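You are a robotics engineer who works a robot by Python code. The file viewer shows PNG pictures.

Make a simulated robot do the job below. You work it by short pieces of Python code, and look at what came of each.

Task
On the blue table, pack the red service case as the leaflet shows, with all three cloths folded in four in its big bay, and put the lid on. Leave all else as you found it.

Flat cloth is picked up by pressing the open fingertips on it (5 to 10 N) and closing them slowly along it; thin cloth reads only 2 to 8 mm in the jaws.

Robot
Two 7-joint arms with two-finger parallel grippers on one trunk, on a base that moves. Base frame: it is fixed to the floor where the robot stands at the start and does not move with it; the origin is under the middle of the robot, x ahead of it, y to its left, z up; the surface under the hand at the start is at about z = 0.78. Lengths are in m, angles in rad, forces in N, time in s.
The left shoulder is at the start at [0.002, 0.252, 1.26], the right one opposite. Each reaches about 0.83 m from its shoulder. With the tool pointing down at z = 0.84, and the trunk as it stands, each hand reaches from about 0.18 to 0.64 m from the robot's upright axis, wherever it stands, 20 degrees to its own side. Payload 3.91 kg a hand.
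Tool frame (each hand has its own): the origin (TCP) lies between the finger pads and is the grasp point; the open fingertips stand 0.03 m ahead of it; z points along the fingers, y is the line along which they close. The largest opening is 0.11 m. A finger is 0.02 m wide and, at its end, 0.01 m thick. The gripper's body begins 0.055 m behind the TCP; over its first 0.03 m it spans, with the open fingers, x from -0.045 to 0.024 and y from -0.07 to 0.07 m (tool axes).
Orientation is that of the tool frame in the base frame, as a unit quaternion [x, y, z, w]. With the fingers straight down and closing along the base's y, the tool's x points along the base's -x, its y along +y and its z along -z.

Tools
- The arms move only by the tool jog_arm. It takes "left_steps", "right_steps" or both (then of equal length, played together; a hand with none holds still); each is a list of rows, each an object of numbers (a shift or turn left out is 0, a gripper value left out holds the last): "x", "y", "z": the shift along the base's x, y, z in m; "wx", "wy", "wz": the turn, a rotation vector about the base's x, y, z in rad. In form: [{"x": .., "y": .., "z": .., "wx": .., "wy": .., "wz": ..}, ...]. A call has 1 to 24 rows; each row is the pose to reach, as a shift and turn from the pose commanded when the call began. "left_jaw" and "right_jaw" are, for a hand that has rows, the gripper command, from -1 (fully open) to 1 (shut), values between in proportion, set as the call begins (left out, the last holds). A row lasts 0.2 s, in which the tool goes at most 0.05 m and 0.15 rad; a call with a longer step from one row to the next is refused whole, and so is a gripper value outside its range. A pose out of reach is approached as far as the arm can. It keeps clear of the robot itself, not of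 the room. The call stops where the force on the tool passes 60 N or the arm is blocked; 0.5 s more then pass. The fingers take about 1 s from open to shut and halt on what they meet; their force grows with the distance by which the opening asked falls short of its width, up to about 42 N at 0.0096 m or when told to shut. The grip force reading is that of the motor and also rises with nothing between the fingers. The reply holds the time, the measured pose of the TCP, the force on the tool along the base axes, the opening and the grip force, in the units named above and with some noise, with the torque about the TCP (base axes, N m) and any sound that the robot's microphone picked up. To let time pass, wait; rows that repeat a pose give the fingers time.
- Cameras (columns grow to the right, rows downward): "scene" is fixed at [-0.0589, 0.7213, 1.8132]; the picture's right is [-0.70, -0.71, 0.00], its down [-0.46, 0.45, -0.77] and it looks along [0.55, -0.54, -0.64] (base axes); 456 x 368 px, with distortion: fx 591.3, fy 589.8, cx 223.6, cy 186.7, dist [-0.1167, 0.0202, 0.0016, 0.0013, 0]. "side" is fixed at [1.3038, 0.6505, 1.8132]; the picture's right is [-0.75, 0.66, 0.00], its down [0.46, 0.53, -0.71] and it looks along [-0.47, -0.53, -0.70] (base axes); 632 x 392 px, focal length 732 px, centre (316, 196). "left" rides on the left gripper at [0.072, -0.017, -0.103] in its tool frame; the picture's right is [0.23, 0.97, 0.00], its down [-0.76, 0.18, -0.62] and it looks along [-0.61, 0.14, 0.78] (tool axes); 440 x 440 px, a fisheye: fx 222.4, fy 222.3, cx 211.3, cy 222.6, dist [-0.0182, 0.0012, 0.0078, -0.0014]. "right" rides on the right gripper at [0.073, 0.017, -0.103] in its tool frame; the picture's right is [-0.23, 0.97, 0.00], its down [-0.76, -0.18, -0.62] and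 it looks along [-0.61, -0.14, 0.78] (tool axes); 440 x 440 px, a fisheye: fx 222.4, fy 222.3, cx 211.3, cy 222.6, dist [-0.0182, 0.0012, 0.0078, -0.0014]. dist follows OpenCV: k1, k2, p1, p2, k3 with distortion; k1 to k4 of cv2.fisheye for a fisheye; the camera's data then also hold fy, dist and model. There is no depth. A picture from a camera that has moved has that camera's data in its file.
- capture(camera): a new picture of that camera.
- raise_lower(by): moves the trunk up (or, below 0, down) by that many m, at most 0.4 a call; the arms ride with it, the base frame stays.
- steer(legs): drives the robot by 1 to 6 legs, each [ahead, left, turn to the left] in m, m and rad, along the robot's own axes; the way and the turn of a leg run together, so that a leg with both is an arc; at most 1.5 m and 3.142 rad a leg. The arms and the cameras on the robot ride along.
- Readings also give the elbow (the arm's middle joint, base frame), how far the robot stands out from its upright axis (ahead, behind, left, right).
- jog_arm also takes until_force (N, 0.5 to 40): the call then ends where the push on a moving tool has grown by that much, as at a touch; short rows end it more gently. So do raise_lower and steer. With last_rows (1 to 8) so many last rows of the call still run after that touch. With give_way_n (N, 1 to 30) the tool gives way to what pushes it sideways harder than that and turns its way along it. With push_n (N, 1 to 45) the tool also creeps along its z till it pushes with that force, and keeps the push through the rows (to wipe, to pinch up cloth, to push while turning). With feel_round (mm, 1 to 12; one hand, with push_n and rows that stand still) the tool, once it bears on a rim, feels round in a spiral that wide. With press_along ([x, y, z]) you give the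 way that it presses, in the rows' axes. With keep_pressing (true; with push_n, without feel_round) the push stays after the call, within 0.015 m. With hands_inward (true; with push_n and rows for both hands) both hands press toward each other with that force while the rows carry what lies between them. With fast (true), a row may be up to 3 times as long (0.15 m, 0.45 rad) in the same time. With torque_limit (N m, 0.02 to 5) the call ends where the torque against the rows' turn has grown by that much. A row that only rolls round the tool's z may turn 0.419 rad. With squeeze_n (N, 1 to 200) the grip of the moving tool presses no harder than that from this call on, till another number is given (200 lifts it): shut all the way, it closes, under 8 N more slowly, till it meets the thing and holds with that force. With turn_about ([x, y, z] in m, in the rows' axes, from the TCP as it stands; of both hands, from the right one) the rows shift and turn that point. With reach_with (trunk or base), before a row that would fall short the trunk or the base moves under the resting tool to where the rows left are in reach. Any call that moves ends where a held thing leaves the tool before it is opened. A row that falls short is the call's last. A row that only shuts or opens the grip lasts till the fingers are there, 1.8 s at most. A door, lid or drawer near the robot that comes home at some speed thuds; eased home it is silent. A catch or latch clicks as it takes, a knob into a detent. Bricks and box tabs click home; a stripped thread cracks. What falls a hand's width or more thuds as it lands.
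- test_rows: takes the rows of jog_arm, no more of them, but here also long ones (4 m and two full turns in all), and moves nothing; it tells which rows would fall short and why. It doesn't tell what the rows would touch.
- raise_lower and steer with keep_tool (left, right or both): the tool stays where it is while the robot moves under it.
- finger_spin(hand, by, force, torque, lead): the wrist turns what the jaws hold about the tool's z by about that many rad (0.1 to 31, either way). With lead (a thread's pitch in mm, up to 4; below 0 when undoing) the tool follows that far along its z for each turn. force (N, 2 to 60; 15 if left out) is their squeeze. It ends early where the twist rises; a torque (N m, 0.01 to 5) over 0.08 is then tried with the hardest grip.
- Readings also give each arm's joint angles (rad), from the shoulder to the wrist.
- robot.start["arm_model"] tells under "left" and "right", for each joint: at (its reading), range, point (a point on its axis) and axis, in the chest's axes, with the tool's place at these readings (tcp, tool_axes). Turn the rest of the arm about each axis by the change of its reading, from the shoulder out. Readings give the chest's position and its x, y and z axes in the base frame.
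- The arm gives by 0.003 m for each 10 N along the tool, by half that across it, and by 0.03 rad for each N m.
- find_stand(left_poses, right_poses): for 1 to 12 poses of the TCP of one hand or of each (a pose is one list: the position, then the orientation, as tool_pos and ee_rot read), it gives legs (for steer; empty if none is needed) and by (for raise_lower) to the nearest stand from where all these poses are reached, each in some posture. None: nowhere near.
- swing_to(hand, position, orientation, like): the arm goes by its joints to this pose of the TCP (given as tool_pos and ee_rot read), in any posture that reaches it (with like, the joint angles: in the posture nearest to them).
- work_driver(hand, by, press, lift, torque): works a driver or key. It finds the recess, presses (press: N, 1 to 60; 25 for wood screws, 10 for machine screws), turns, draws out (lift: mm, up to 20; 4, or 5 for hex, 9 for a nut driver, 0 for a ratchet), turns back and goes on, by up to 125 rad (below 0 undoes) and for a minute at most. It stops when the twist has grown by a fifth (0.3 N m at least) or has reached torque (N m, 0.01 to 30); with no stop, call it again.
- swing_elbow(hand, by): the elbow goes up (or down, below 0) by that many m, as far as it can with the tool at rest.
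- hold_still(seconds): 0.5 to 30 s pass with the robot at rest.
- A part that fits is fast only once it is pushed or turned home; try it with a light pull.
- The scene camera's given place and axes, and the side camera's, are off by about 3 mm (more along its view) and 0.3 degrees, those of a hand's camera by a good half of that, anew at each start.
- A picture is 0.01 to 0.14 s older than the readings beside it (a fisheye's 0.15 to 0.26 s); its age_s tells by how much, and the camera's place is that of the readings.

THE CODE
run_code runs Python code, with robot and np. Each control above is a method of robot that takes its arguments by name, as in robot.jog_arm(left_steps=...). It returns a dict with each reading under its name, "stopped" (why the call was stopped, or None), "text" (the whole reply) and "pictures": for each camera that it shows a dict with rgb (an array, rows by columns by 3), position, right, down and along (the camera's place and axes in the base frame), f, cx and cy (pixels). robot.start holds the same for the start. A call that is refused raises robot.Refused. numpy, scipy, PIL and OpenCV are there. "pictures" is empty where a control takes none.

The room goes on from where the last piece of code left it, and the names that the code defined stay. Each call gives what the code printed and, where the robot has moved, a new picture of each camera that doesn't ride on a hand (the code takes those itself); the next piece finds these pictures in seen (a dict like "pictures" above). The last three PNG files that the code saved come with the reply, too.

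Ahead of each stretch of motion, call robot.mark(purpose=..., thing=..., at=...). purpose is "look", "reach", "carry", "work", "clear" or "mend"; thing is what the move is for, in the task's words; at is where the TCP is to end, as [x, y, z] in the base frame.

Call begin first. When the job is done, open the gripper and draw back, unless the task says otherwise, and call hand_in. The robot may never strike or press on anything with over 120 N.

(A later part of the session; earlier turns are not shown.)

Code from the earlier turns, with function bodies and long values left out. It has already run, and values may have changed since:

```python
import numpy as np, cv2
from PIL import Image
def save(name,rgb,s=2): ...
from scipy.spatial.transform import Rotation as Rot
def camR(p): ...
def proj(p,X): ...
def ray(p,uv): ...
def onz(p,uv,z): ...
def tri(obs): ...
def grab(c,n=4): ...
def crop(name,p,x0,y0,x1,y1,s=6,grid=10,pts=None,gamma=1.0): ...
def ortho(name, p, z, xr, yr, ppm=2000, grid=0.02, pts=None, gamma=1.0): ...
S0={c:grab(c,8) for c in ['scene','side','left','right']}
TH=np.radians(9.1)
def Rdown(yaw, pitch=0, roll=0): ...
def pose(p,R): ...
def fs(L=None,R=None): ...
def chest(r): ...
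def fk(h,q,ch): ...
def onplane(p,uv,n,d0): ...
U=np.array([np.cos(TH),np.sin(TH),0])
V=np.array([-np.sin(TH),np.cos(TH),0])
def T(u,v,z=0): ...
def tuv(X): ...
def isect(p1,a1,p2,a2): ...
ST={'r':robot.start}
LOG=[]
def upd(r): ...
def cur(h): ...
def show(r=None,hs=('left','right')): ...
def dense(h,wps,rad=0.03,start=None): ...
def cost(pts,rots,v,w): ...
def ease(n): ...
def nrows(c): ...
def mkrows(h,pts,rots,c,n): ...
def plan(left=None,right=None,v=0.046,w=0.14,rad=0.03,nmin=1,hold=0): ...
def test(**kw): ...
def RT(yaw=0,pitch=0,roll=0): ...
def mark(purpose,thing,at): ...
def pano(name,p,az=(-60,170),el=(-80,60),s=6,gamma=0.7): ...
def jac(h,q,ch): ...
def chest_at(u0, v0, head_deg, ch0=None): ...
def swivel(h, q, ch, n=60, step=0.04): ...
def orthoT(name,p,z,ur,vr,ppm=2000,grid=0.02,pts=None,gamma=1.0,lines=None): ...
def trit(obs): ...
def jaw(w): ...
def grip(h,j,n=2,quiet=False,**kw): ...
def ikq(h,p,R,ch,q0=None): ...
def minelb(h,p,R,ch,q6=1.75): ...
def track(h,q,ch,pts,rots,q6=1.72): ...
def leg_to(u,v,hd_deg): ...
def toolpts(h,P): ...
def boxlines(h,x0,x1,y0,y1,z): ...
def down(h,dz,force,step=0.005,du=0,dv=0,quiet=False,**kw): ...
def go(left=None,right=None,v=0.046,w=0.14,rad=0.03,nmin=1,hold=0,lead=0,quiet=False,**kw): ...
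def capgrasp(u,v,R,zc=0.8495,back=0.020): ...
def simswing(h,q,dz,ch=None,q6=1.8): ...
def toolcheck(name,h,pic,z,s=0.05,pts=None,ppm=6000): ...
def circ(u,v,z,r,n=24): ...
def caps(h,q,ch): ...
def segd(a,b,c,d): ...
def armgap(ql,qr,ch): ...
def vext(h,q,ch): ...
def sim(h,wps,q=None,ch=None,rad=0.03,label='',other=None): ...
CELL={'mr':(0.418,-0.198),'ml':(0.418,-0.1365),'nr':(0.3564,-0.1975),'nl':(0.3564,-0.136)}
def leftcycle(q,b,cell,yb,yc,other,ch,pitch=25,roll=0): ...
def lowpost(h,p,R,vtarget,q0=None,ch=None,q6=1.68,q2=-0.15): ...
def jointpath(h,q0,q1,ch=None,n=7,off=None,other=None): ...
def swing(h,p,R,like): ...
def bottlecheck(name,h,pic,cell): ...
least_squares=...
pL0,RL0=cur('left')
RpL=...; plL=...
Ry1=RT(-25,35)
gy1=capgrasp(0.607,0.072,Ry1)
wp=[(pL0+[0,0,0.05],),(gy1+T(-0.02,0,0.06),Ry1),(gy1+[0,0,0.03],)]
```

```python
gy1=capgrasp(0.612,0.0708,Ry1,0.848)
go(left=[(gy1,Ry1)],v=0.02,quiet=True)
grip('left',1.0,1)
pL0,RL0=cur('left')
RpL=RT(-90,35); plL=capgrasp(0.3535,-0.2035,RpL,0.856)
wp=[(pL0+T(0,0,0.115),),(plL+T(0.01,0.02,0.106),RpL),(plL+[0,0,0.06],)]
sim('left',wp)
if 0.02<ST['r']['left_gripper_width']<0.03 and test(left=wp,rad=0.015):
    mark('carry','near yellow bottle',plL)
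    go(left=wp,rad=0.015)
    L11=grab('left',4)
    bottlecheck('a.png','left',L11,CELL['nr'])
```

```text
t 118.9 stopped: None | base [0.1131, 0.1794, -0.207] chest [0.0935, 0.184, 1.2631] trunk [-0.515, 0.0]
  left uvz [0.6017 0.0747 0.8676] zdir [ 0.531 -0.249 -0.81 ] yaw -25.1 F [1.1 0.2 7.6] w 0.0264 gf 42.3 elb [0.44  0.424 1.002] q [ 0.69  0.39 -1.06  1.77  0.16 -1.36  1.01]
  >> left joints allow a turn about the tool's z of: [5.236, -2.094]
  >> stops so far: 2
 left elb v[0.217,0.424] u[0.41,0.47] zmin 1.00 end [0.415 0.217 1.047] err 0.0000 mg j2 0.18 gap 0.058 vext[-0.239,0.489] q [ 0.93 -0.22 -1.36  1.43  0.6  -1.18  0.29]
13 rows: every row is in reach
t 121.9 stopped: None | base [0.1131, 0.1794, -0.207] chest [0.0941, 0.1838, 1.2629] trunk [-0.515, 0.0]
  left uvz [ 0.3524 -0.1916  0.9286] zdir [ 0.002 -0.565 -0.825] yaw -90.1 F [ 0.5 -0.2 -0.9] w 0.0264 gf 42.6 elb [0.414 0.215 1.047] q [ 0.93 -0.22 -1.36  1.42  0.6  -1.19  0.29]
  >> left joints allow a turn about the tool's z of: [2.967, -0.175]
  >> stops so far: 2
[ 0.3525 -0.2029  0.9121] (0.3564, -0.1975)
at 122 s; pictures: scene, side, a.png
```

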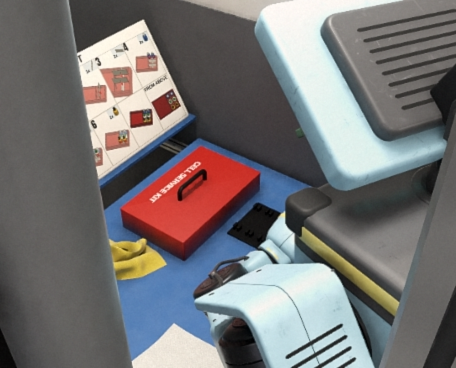

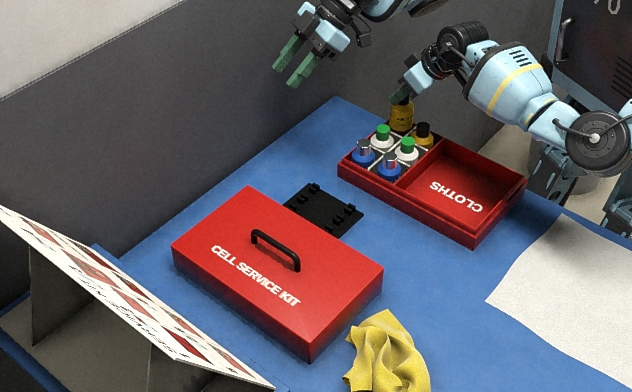

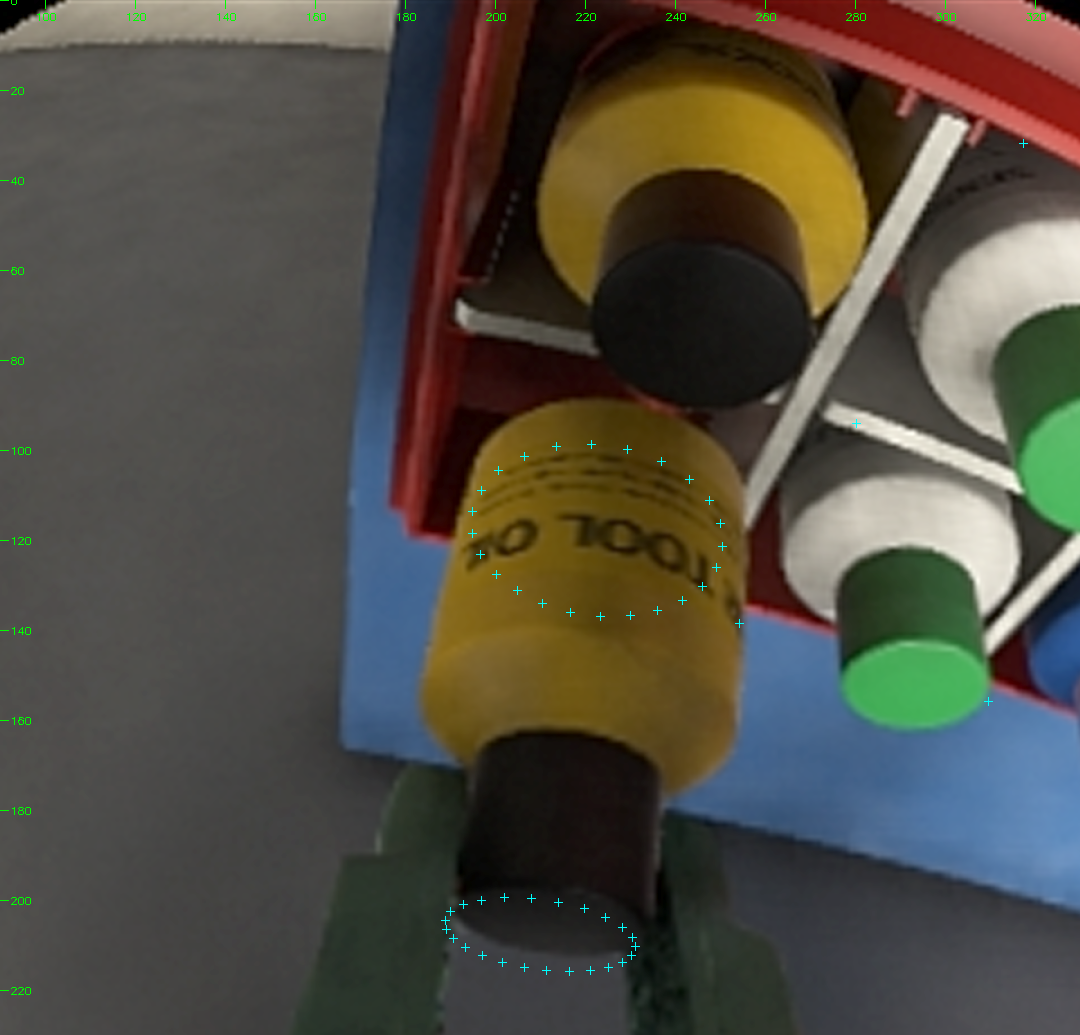

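```python
for dz in (0,-0.002):
    gp=tuv(onz(L11,[(267,89.5),(192,69.5),(302,26.5)],0.835+dz)); cp=tuv(onz(L11,[(184,116)],0.830+dz))
    e=tuv(onz(L11,[(223,88),(206,92),(241,93),(196,102),(253,107)],0.8436+dz))
    c=least_squares(lambda c:np.hypot(e[:,0]-c[0],e[:,1]-c[1])-0.0228,[0.35,-0.2]).x
    print(dz,gp[:,:2].round(4).tolist(),cp[0],'bottle bottom',c.round(4))
cc=np.array([(gp[0,0]-0.0025+cp[0,0])/2,(gp[0,1]-0.0025+cp[0,1])/2]); d=cc-c; print(cc,d)
if np.abs(d).max()<0.012:
    down('left',0.066,4,step=0.005,du=float(d[0]),dv=float(d[1])*0.85)
```

```text
0 [[0.3768, -0.1671], [0.3214, -0.1658], [0.3778, -0.1097]] [ 0.3201 -0.2225  0.83  ] bottle bottom [ 0.3516 -0.1929]
-0.002 [[0.3774, -0.1685], [0.3212, -0.1672], [0.3784, -0.1102]] [ 0.3199 -0.2246  0.828 ] bottle bottom [ 0.3517 -0.1943]
[ 0.3474 -0.1978] [-0.0043 -0.0035]
t 125.1 stopped: stopped in row 13 (left hand): the force on the tool changed by as much as was asked; the commanded pose now lies on the row's line, as far along as the tool got | base [0.1131, 0.1794, -0.207] chest [0.0943, 0.1838, 1.2628] trunk [-0.515, 0.0]
  left uvz [ 0.3493 -0.1945  0.8752] zdir [ 0.001 -0.564 -0.826] yaw -90.0 F [ 0.1 -0.1 -0.9] w 0.0264 gf 41.9 elb [0.408 0.215 1.041] q [ 0.92 -0.23 -1.46  1.3   0.6  -1.03  0.3 ]
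  >> left joints allow a turn about the tool's z of: [2.094, 0.0]
  >> stops so far: 2
  >> stopped in row 13 (left hand): the force on the tool changed by as much as was asked; the commanded pose now lies on the row's line, as far along as the tool got
  torque [ 0.0245  0.0265 -0.01  ]
at 125 s; pictures: scene, side
```

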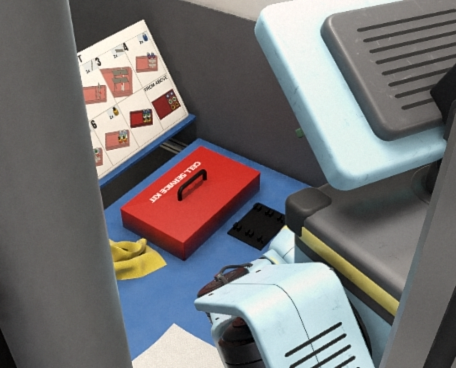

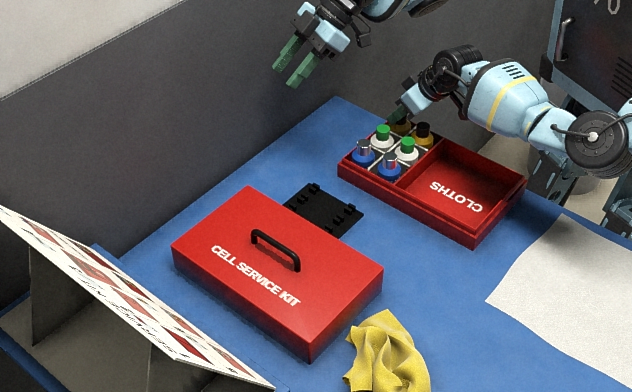

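```python
def robotframe(X,r=None):
    r=r or ST['r']; bx,by,bh=r['robot x, y, heading']; return Rot.from_euler('z',-bh).apply(np.array(X)-np.array([bx,by,0]))
SC=grab('scene',3)
for z in (1.26,1.31,1.35):
    print(z,robotframe(onz(SC,[(196,303),(212,368),(300,262),(330,268)],z)).round(3).tolist())
print('bin',tuv(onz(S0['side'],[(555,190),(530,175),(595,178)],0)))
def RP(yaw,pitch=0,roll=0):   # yaw about z first, then lean forward (+u) about v, then lean left about u
    return Rot.from_rotvec(U*np.radians(roll))*Rot.from_rotvec(-V*np.radians(pitch))*RT(yaw)
def tip(u,v,z,R): return T(u,v,z)-R.apply([0,0,0.03])
POST=np.array([0.063,0.528])
def postgap(q,ch,h='left'):
    a=T(POST[0],POST[1],0.7); b=T(POST[0],POST[1],1.5)
    s=np.linspace(0,1,15)[:,None]
    return min(np.linalg.norm((c+(d-c)*s-a)[:,:2],axis=1).min()-r-0.028 for c,d,r in caps(h,q,ch))
S3=(0.075,0.10,9.1+12); ch3=chest_at(*S3)
def foldwps(yaw,v0,v1,u0=0.573,uf=0.4555,rad=0.095,p1=25):
    out=[]
    for a,pt,t in [(35,12,0.15),(65,25,0.35),(100,30,0.55),(135,30,0.8),(160,p1,0.95),(172,p1,1)]:
        R=RP(yaw,pt); out.append((tip(uf+rad*np.cos(np.radians(a))*(1.1 if a<90 else 1),v0+(v1-v0)*t,0.782+0.85*rad*np.sin(np.radians(a)),R),R))
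    return out
for yl,yr in [(-90,90),(90,-90)]:
    print('---',yl,yr)
    RL=RP(yl); RR=RP(yr)
    qlh=lowpost('left',tip(0.573,0.413,0.81,RL),RL,0.38,ch=ch3,q0=[0.6,0.2,-0.2,1.3,0,-1.5,0.5])
    qrh=sim('right',[(tip(0.573,0.18,0.83,RR),RR),(tip(0.573,0.18,0.81,RR),RR)],ch=ch3,other=qlh)
    q=sim('left',[(tip(0.573,0.413,0.781,RL),RL)]+foldwps(yl,0.413,0.422),qlh,ch3,other=qrh); print('post',postgap(q,ch3))
    q=sim('right',[(tip(0.573,0.18,0.781,RR),RR)]+foldwps(yr,0.18,0.189),qrh,ch3,other=q)
```

```text
1.26 [[0.118, 0.28, 1.26], [0.031, 0.311, 1.26], [0.103, 0.134, 1.26], [0.075, 0.109, 1.26]]
1.31 [[0.082, 0.299, 1.31], [0.003, 0.328, 1.31], [0.069, 0.167, 1.31], [0.042, 0.144, 1.31]]
1.35 [[0.053, 0.315, 1.35], [-0.019, 0.341, 1.35], [0.041, 0.193, 1.35], [0.017, 0.171, 1.35]]
bin [[-0.5874 -0.0976  0.    ]
 [-0.6012 -0.2033  0.    ]
 [-0.7367 -0.0147  0.    ]]
--- -90 90
posture [ 0.85 -0.05 -0.09  0.92  0.02 -1.65 -1.68] elbow [0.266 0.379 1.034] vext [0.282 0.516]
 right elb v[-0.268,-0.063] u[0.34,0.39] zmin 1.03 end [ 0.386 -0.063  1.065] err 0.0000 mg j2 0.40 gap 0.111 vext[-0.333,0.240] q [ 1.02 -0.   -1.03  0.94  0.74 -1.53 -0.59]
 left elb v[0.355,0.379] u[-0.03,0.27] zmin 0.93 end [-0.026  0.355  0.93 ] err 0.0000 mg j6 0.34 gap 0.111 vext[0.282,0.525] q [-0.11  0.05  0.04  2.1   0.15 -1.45 -1.78]
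post 0.06114703065123045
 right elb v[-0.122,-0.058] u[0.35,0.39] zmin 1.01 end [ 0.363 -0.103  1.027] err 0.0001 mg j6 0.24 gap 0.107 vext[-0.211,0.249] q [ 0.93  0.11 -1.72  1.77  0.38 -1.69  0.37]
--- 90 -90
posture [ 0.85 -0.05 -0.09  0.92  0.02 -1.66  1.46] elbow [0.266 0.379 1.034] vext [0.282 0.473]
 right elb v[-0.268,0.027] u[0.29,0.34] zmin 1.00 end [0.306 0.026 1.035] err 0.0001 mg j2 0.00 gap 0.027 vext[-0.333,0.283] q [ 0.77 -0.4  -0.07  0.94 -0.27 -1.65  2.07]
 left elb v[0.356,0.379] u[-0.03,0.27] zmin 0.93 end [-0.027  0.356  0.93 ] err 0.0000 mg j6 0.34 gap 0.027 vext[0.282,0.482] q [-0.11  0.05  0.03  2.1   0.15 -1.45  1.37]
post 0.060296164816234565
 right elb v[-0.040,0.026] u[0.07,0.31] zmin 0.95 end [ 0.065 -0.04   0.95 ] err 0.0000 mg j2 0.00 gap 0.027 vext[-0.211,0.292] q [-0.08 -0.3  -0.71  1.77 -0.68 -1.49  2.36]
at 125 s; pictures: none, as the robot has not moved
```

```python
pL0,RL0=cur('left')
mark('clear','near yellow bottle',pL0+[0,0,0.07])
grip('left',jaw(0.045),1,quiet=True)
go(left=[(pL0+[0,0,0.035],),(pL0+T(0.03,0.04,0.09),)],rad=0.02)
RL=RP(90,12)
qlh=lowpost('left',tip(0.573,0.405,0.875,RL),RL,0.37,ch=ch3,q0=[0.85,-0.05,-0.09,0.92,0.02,-1.66,1.46],q6=1.7)
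ch=chest(ST['r']); tc,Rt,_,_=fk('left',qlh,ch); print(tuv(tc))
jointpath('left',ST['r']['left_joint angles'],qlh)
```

```text
t 127.0 stopped: None | base [0.1131, 0.1794, -0.207] chest [0.0943, 0.1838, 1.2628] trunk [-0.515, 0.0]
  left uvz [ 0.3796 -0.1541  0.9651] zdir [ 0.001 -0.562 -0.827] yaw -90.0 F [-0.2 -0.1 -0.4] w 0.0446 gf 0.1 elb [0.455 0.246 1.062] q [ 1.02 -0.09 -1.35  1.61  0.7  -1.26  0.33]
  >> left joints allow a turn about the tool's z of: [4.014, -1.222]
  >> stops so far: 2
posture [ 0.77  0.19 -0.41  1.36  0.38 -1.7   1.73] elbow [0.23  0.442 1.016] vext [0.282 0.507]
[0.7187 0.1476 0.9044]
  tcp [ 0.379 -0.154  0.965] zdir [-0.   -0.56 -0.83] elb [0.454 0.246 1.062] gap 0.081 
  tcp [ 0.453 -0.138  0.969] zdir [ 0.09 -0.54 -0.84] elb [0.457 0.263 1.053] gap 0.085 
  tcp [ 0.525 -0.105  0.965] zdir [ 0.16 -0.48 -0.86] elb [0.459 0.281 1.044] gap 0.090 
  tcp [ 0.59  -0.058  0.956] zdir [ 0.21 -0.4  -0.89] elb [0.459 0.3   1.036] gap 0.123 
  tcp [0.646 0.001 0.941] zdir [ 0.23 -0.31 -0.92] elb [0.459 0.32  1.029] gap 0.198 
  tcp [0.689 0.071 0.923] zdir [ 0.22 -0.21 -0.95] elb [0.458 0.341 1.022] gap 0.260 
  tcp [0.719 0.148 0.904] zdir [ 0.17 -0.11 -0.98] elb [0.456 0.362 1.016] gap 0.319
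at 127 s; pictures: scene, side
```

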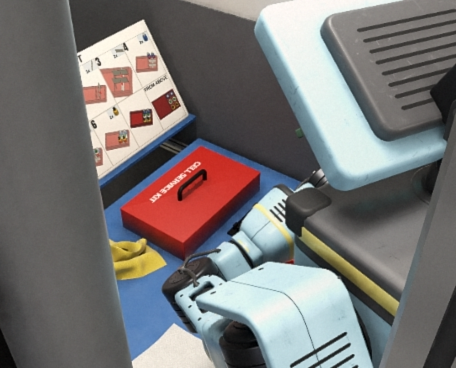

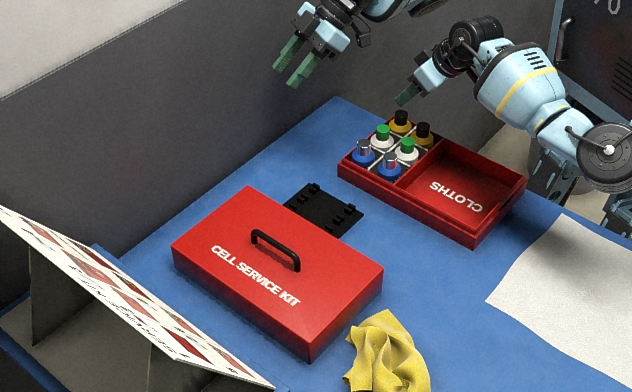

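```python
RL=RP(90,18)
qlh=lowpost('left',tip(0.585,0.40,0.868,RL),RL,0.375,ch=ch3,q0=[0.85,-0.05,-0.09,0.92,0.02,-1.66,1.46],q6=1.7)
tc,Rt,_,_=fk('left',qlh,ch); print(tuv(tc))
jointpath('left',ST['r']['left_joint angles'],qlh,n=4)
mark('reach','white cloth',T(0.573,0.413,0.811))
swing('left',tc,Rot.from_matrix(Rt),qlh)
def legs_to(*poses):
    bx,by,bh=ST['r']['robot x, y, heading']; out=[]
    for (u,v,hd) in poses:
        d=T(u,v)[:2]-np.array([bx,by]); dh=np.radians(hd)-bh; c,s=np.cos(bh),np.sin(bh)
        out.append([float(c*d[0]+s*d[1]),float(-s*d[0]+c*d[1]),float(dh)]); bx,by=T(u,v)[:2]; bh+=dh
    return out
print(legs_to((0.115,0.095,1),S3))
```

```text
posture [ 0.67 -0.04 -0.11  1.39  0.05 -1.63  1.49] elbow [0.221 0.373 0.993] vext [0.282 0.46 ]
[0.7235 0.1385 0.8966]
  tcp [ 0.379 -0.154  0.965] zdir [-0.   -0.56 -0.83] elb [0.454 0.246 1.062] gap 0.081 
  tcp [ 0.529 -0.131  1.003] zdir [ 0.21 -0.57 -0.79] elb [0.443 0.262 1.039] gap 0.068 
  tcp [ 0.662 -0.024  0.976] zdir [ 0.33 -0.41 -0.85] elb [0.43  0.283 1.016] gap 0.181 
  tcp [0.724 0.139 0.897] zdir [ 0.26 -0.17 -0.95] elb [0.411 0.309 0.993] gap 0.318 
t 130.7 stopped: None | base [0.1131, 0.1794, -0.207] chest [0.094, 0.1839, 1.2631] trunk [-0.515, 0.0]
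  left uvz [0.7245 0.1384 0.8996] zdir [ 0.262 -0.173 -0.949] yaw 56.9 F [ 0.2 -0.2 -0.1] w 0.0446 gf 0.1 elb [0.41  0.305 0.994] q [ 0.67 -0.05 -0.09  1.39  0.04 -1.63  1.47]
  >> stops so far: 2
[[-0.00040741474847469546, -0.06896348437743555, 0.22445329251994328], [-0.04030545246835022, -0.0006859309889205166, 0.3508111796508603]]
at 131 s; pictures: scene, side
```

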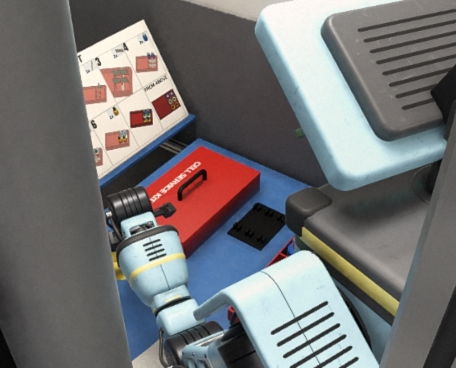

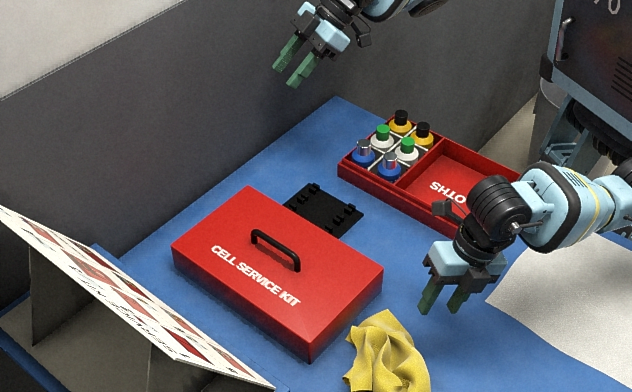

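```python
def legs_to(*poses):
    bx,by,bh=ST['r']['robot x, y, heading']; out=[]
    for (u,v,hd) in poses:
        d=T(u,v)[:2]-np.array([bx,by]); dh=np.radians(hd)-bh; a=bh+dh/2; c,s=np.cos(a),np.sin(a); k=1/np.sinc(dh/2/np.pi)
        out.append([float(k*(c*d[0]+s*d[1])),float(k*(-s*d[0]+c*d[1])),float(dh)]); bx,by=T(u,v)[:2]; bh+=dh
    return out
def checkdrive(pose,n=6):
    r=ST['r']; bx,by,bh=r['robot x, y, heading']; b=tuv([bx,by,0]); a=np.array([b[0],b[1],np.degrees(bh)])
    for t in np.linspace(0,1,n):
        s=a+(np.array(pose)-a)*t; c=chest_at(*s)
        print(np.round(s,3),'post %.3f'%postgap(r['left_joint angles'],c),'L',np.round(vext('left',r['left_joint angles'],c),3),'R',np.round(vext('right',r['right_joint angles'],c),3))
def drive(*poses,**kw):
    r=upd(robot.steer(legs=legs_to(*poses),**kw)); show(r); print('base uv',tuv(np.r_[r['robot x, y, heading'][:2],0]),'rel heading',np.degrees(r['robot x, y, heading'][2]-TH)); return r
checkdrive(S3)
drive(S3)
L12=grab('left',4)
orthoT('a.png',L12,0.780,(0.28,0.98),(0.0,0.55),1600,0.02);
```

```text
[  0.14    0.159 -11.86 ] post 0.121 L [0.067 0.46 ] R [-0.376 -0.011]
[ 0.127  0.147 -5.268] post 0.093 L [0.114 0.457] R [-0.365 -0.031]
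[0.114 0.136 1.324] post 0.073 L [0.162 0.451] R [-0.366 -0.049]
[0.101 0.124 7.916] post 0.065 L [0.209 0.441] R [-0.36  -0.063]
[ 0.088  0.112 14.508] post 0.072 L [0.255 0.428] R [-0.349 -0.047]
[ 0.075  0.1   21.1  ] post 0.082 L [0.282 0.461] R [-0.333  0.003]
t 132.8 stopped: None | base [0.058, 0.1134, 0.367] chest [0.0398, 0.1059, 1.2631] trunk [-0.515, -0.001]
  left uvz [0.5781 0.4    0.8994] zdir [ 0.315 -0.005 -0.949] yaw 89.8 F [ 0.2 -0.  -0.3] w 0.0446 gf 0.1 elb [0.223 0.37  0.994] q [ 0.67 -0.05 -0.09  1.39  0.04 -1.63  1.47]
  right uvz [ 0.6845 -0.0697  1.0399] zdir [ 0.691  0.131 -0.711] yaw 10.9 F [-0.2  0.  -0.2] w 0.0474 gf 0.1 elb [ 0.34  -0.268  1.034] q [ 0.7   0.55 -0.39  1.83  0.4  -1.43  0.48]
  >> stops so far: 2
base uv [0.0752 0.1028 0.    ] rel heading 11.927551081301212
at 133 s; pictures: scene, side, a.png
```

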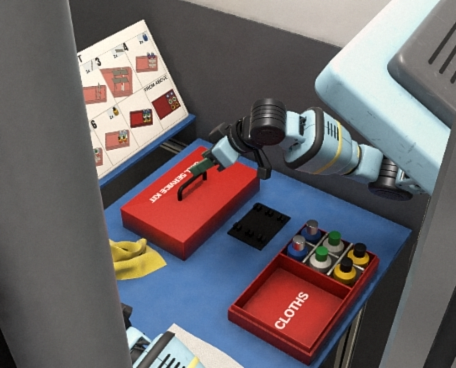

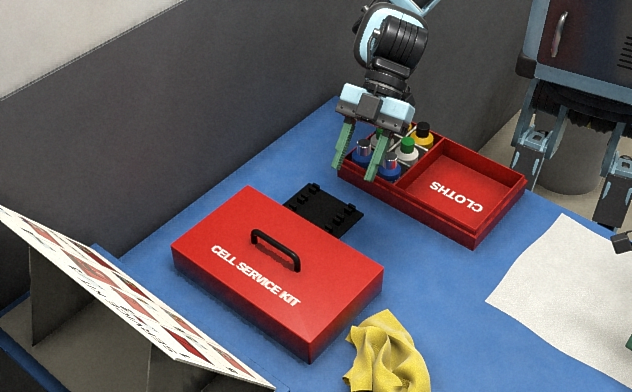

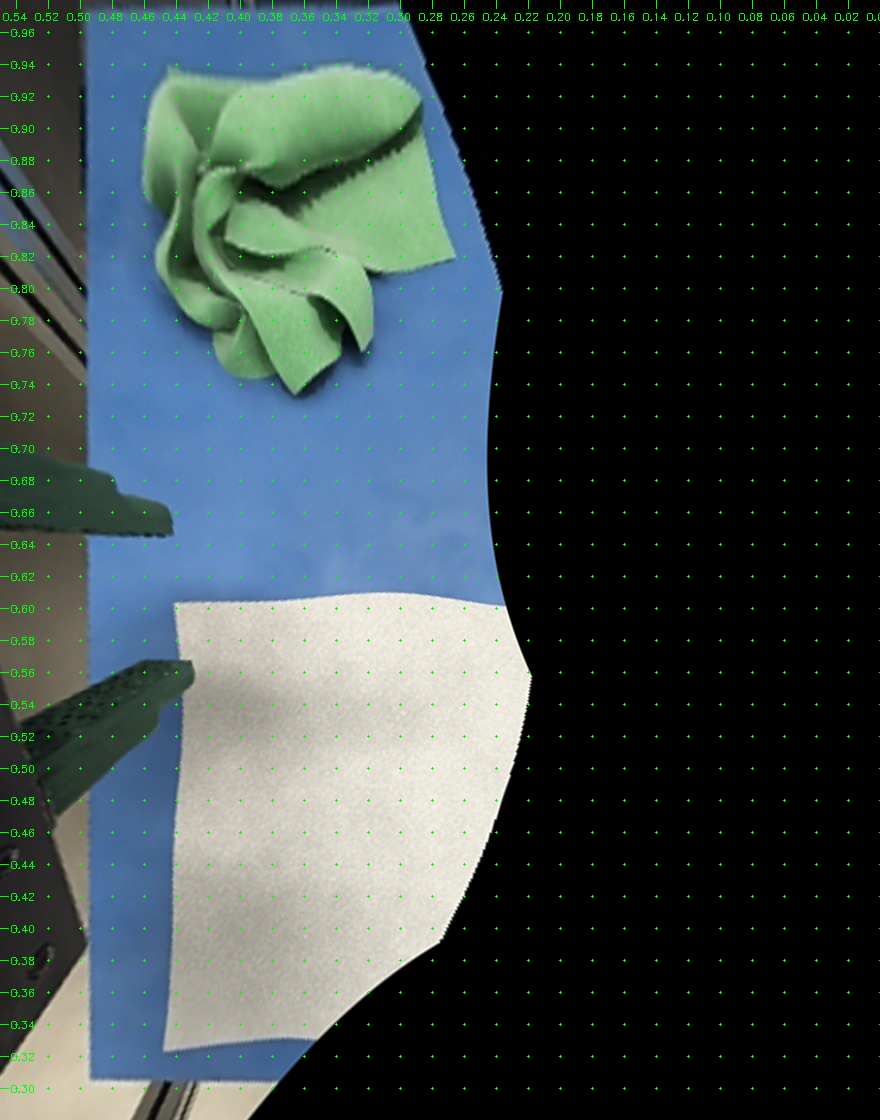

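```python
RV=RP(90)
wpL=[(tip(0.579,0.420,0.802,RV),RV)]
wpR=[(tip(0.585,0.16,0.86,RP(85,8)),RP(85,8)),(tip(0.574,0.181,0.802,RV),RV)]
sim('left',wpL); sim('right',wpR)
if test(left=wpL,right=wpR):
    mark('reach','white cloth',T(0.579,0.42,0.811))
    go(left=wpL,right=wpR,left_jaw=jaw(0.036),right_jaw=jaw(0.036))
    L13=grab('left',4); R20=grab('right',4)
    a=orthoT(None,L13,0.780,(0.50,0.66),(0.35,0.49),4500,0.01); b=orthoT(None,R20,0.782,(0.50,0.66),(0.10,0.24),4500,0.01)
    Image.fromarray(np.hstack([a[:715,:625],b[:715,:625]])).save('a.png')
```

```text
left elb v[0.371,0.384] u[0.22,0.27] zmin 0.99 end [0.273 0.384 1.041] err 0.0000 mg j2 0.35 gap 0.317 vext[0.284,0.480] q [ 0.88 -0.04 -0.09  0.84  0.03 -1.61  1.46]
 right elb v[-0.267,-0.058] u[0.34,0.39] zmin 1.03 end [ 0.384 -0.058  1.065] err 0.0000 mg j2 0.38 gap 0.061 vext[-0.332,0.241] q [ 1.01 -0.02 -1.03  0.9   0.73 -1.5  -0.61]
13 rows: every row is in reach
t 136.6 stopped: None | base [0.0579, 0.1132, 0.367] chest [0.0396, 0.1051, 1.263] trunk [-0.515, -0.001]
  left uvz [0.579  0.4198 0.8313] zdir [ 0.006  0.002 -1.   ] yaw 89.7 F [0.2 0.1 0. ] w 0.0357 gf 0.1 elb [0.272 0.383 1.04 ] q [ 0.88 -0.04 -0.08  0.85  0.03 -1.6   1.45]
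  right uvz [0.5744 0.1804 0.8342] zdir [ 0.007  0.001 -1.   ] yaw 90.0 F [-0.1  0.   0. ] w 0.0357 gf 0.0 elb [ 0.383 -0.06   1.064] q [ 1.   -0.01 -1.02  0.92  0.71 -1.51 -0.6 ]
  >> left joints allow a turn about the tool's z of: [4.712, -1.745]
  >> right joints allow a turn about the tool's z of: [3.491, -2.443]
  >> stops so far: 2
at 137 s; pictures: scene, side, a.png
```

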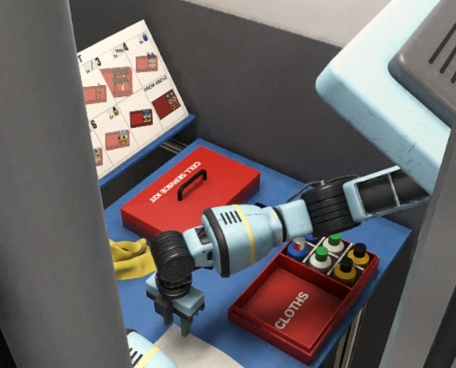

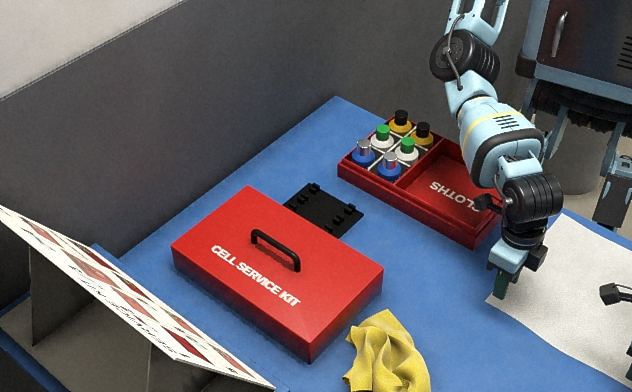

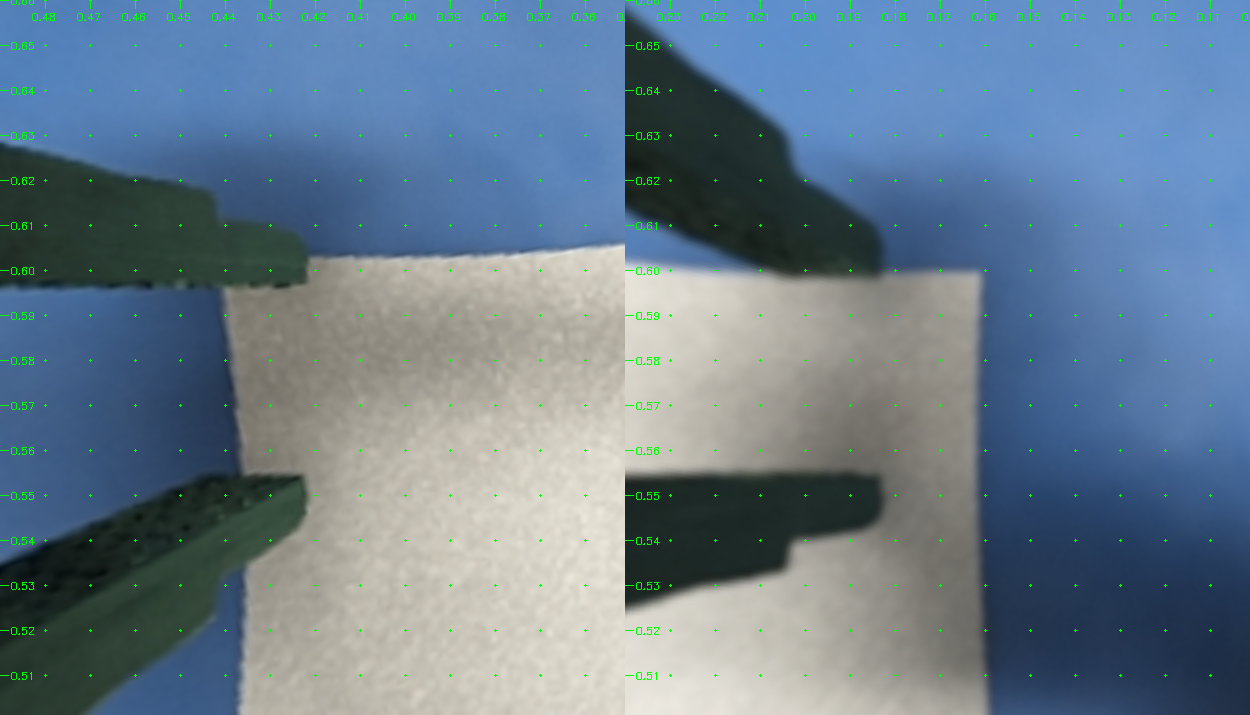

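```python
def both(rowsL,rowsR,quiet=False,**kw):
    a={}
    if rowsL is not None: a['left_steps']=rowsL
    if rowsR is not None: a['right_steps']=rowsR
    r=upd(robot.jog_arm(**a,**kw))
    if not quiet: show(r,[h for h in('left','right') if h+'_steps' in a])
    return r
mark('work','white cloth',T(0.579,0.42,0.811))
rows=[dict(z=-0.008),dict(z=-0.014)]+[dict(z=-0.014) for i in range(3)]
both(rows,rows,push_n=7)
```

```text
t 137.9 stopped: None | base [0.0579, 0.1132, 0.367] chest [0.0383, 0.1042, 1.2635] trunk [-0.515, -0.001]
  left uvz [0.5793 0.42   0.8108] zdir [ 0.007  0.004 -1.   ] yaw 89.7 F [1.1 1.2 8.3] w 0.0353 gf 0.0 elb [0.276 0.383 1.046] q [ 0.89 -0.05 -0.08  0.74  0.02 -1.52  1.45]
  right uvz [0.5736 0.1811 0.8091] zdir [ 0.006 -0.    -1.   ] yaw 90.1 F [-0.3 -2.1 10.2] w 0.0357 gf 0.1 elb [ 0.377 -0.048  1.063] q [ 1.   -0.05 -1.03  0.8   0.7  -1.44 -0.64]
  >> left joints allow a turn about the tool's z of: [4.712, -1.745]
  >> right joints allow a turn about the tool's z of: [3.491, -2.443]
  >> stops so far: 2
at 138 s; pictures: scene, side
```

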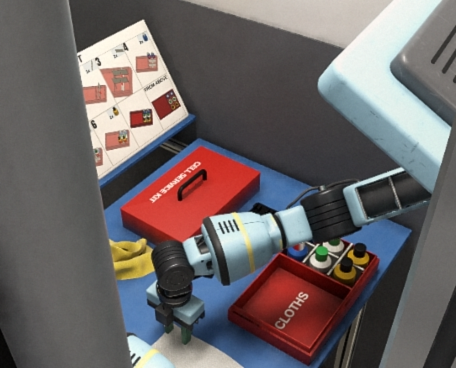

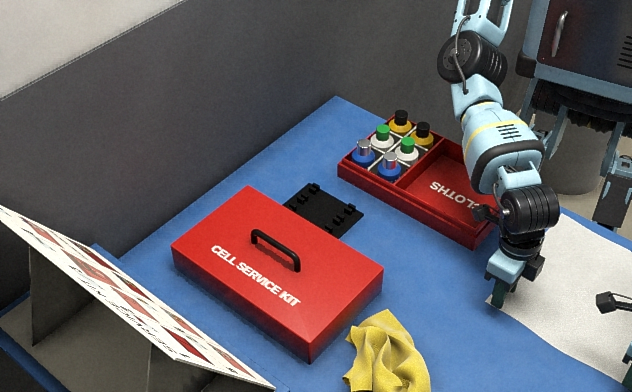

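```python
rows=[{} for i in range(6)]
both(rows,rows,push_n=7,left_jaw=1.0,right_jaw=1.0,squeeze_n=7.5)
def pair(name,box=(100,60,320,260),s=3,n=2,gamma=0.8):
    l=grab('left',n); r=grab('right',n)
    a=crop(None,l,*box,s,20,gamma=gamma); b=crop(None,r,*box,s,20,gamma=gamma)
    Image.fromarray(np.hstack([a,b])).save(name); return l,r
L14,R21=pair('a.png')
```

```text
t 144.0 stopped: None | base [0.0579, 0.1132, 0.367] chest [0.0388, 0.1046, 1.2631] trunk [-0.515, -0.001]
  left uvz [0.5796 0.4199 0.8108] zdir [ 0.006 -0.    -1.   ] yaw 90.1 F [ 0.6 -0.7  6.9] w 0.0 gf 0.8 elb [0.276 0.383 1.045] q [ 0.89 -0.05 -0.08  0.75  0.02 -1.52  1.45]
  right uvz [0.5739 0.1817 0.8091] zdir [ 0.003  0.005 -1.   ] yaw 90.2 F [0.  0.3 8. ] w 0.0 gf 20.5 elb [ 0.378 -0.048  1.062] q [ 1.   -0.05 -1.03  0.81  0.7  -1.43 -0.65]
  >> left joints allow a turn about the tool's z of: [4.712, -1.745]
  >> right joints allow a turn about the tool's z of: [3.491, -2.443]
  >> stops so far: 2
at 144 s; pictures: scene, side, a.png
```

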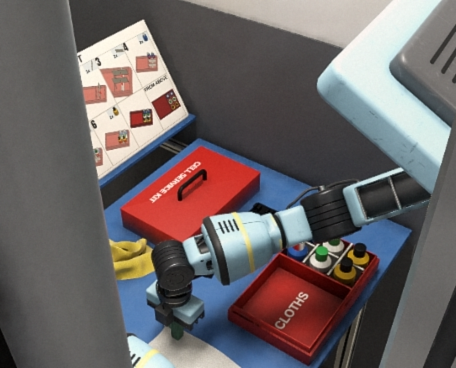

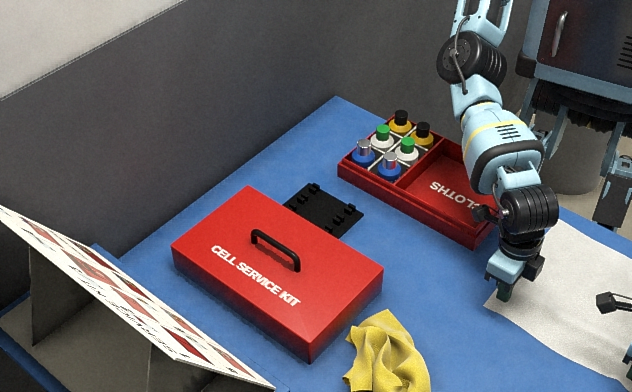

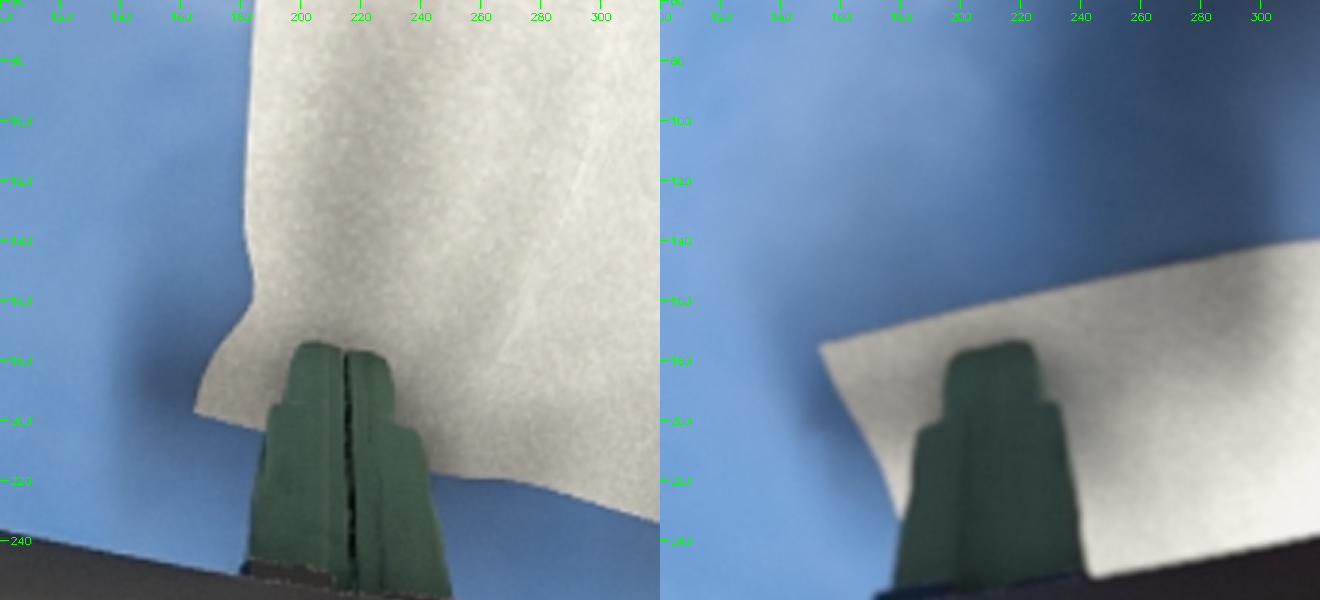

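```python
a=orthoT(None,L14,0.780,(0.40,0.66),(0.31,0.49),3400,0.02); b=orthoT(None,R21,0.781,(0.40,0.66),(0.08,0.26),3400,0.02)
Image.fromarray(np.hstack([a[:880,:610],b[:880,:610]])).save('a.png')
SD=grab('side',4); crop('b.png',SD,460,200,632,392,5,10,gamma=1.3);
print([ (l['clock'],l['left_gripper_width'],l['right_gripper_width']) for l in LOG[-3:]])
```

```text
[(136.6, 0.0357, 0.0357), (137.9, 0.0353, 0.0357), (144.0, 0.0, 0.0)]
at 144 s; pictures: a.png, b.png
```

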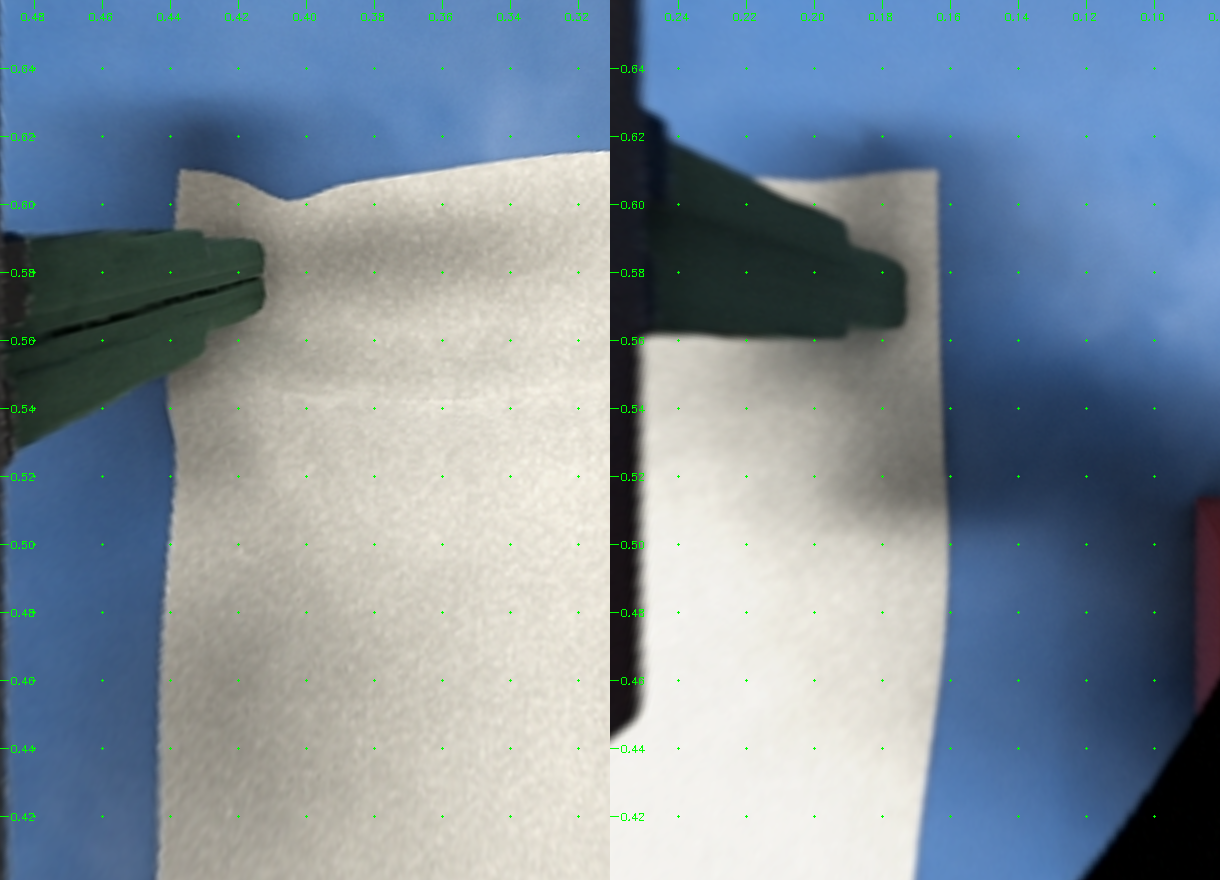

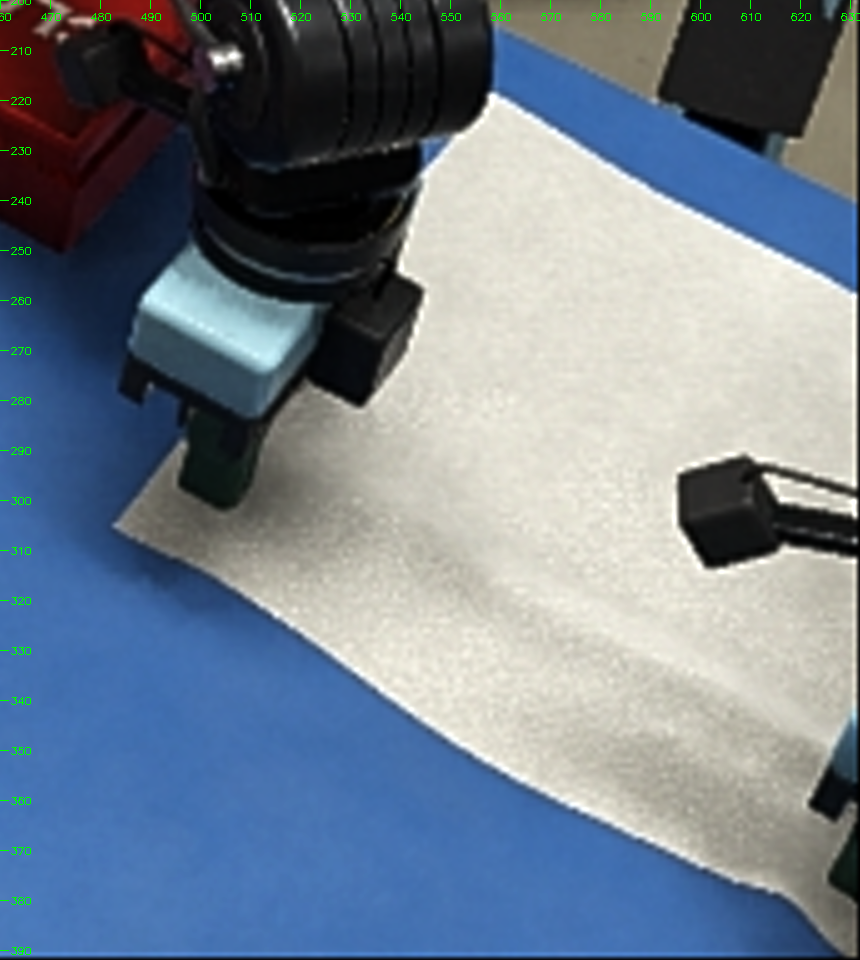

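```python
mark('mend','white cloth',T(0.562,0.415,0.811))
pl_,_=cur('left'); pr_,_=cur('right')
both([dict(z=0.010)],[dict(z=0.010)],quiet=True)
go(left=[(tip(0.562,0.415,0.790,RV),RV)],right=[(tip(0.564,0.186,0.789,RV),RV)],left_jaw=jaw(0.06),right_jaw=jaw(0.06),squeeze_n=200,nmin=3,quiet=True)
rows=[dict(z=-0.005)]+[dict(z=-0.006) for i in range(3)]
both(rows,rows,push_n=7)
La,Ra=pair('a.png')
rows=[{} for i in range(2)]
both(rows,rows,push_n=7,left_jaw=1.0,right_jaw=1.0,squeeze_n=7.5)
L14,R21=pair('b.png')
```

```text
t 148.0 stopped: None | base [0.0579, 0.1132, 0.367] chest [0.0382, 0.1039, 1.2633] trunk [-0.515, -0.001]
  left uvz [0.5626 0.4147 0.8106] zdir [ 0.002  0.001 -1.   ] yaw 90.0 F [-1.6 -0.4 12.1] w 0.0598 gf 0.0 elb [0.258 0.379 1.025] q [ 0.81 -0.05 -0.08  0.89  0.02 -1.58  1.46]
  right uvz [0.5634 0.1863 0.809 ] zdir [-0.003 -0.005 -1.   ] yaw 89.8 F [ 2.  -0.9  9.2] w 0.0595 gf 0.1 elb [ 0.374 -0.047  1.059] q [ 0.98 -0.06 -1.03  0.83  0.69 -1.46 -0.61]
  >> left joints allow a turn about the tool's z of: [4.887, -1.745]
  >> right joints allow a turn about the tool's z of: [3.142, -2.443]
  >> stops so far: 2
t 152.6 stopped: None | base [0.0579, 0.1132, 0.367] chest [0.0392, 0.1046, 1.263] trunk [-0.515, -0.001]
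  left uvz [0.5627 0.4149 0.8106] zdir [-0.002 -0.001 -1.   ] yaw 89.5 F [-0.5 -1.2  5.3] w 0.0022 gf 9.9 elb [0.258 0.379 1.025] q [ 0.81 -0.05 -0.08  0.89  0.02 -1.59  1.45]
  right uvz [0.563  0.1869 0.809 ] zdir [ 0.003 -0.    -1.   ] yaw 89.9 F [0.4 0.6 7.1] w 0.0022 gf 13.3 elb [ 0.374 -0.05   1.056] q [ 0.98 -0.05 -1.03  0.86  0.69 -1.46 -0.61]
  >> left joints allow a turn about the tool's z of: [4.887, -1.745]
  >> right joints allow a turn about the tool's z of: [3.142, -2.443]
  >> stops so far: 2
at 153 s; pictures: scene, side, a.png, b.png
```

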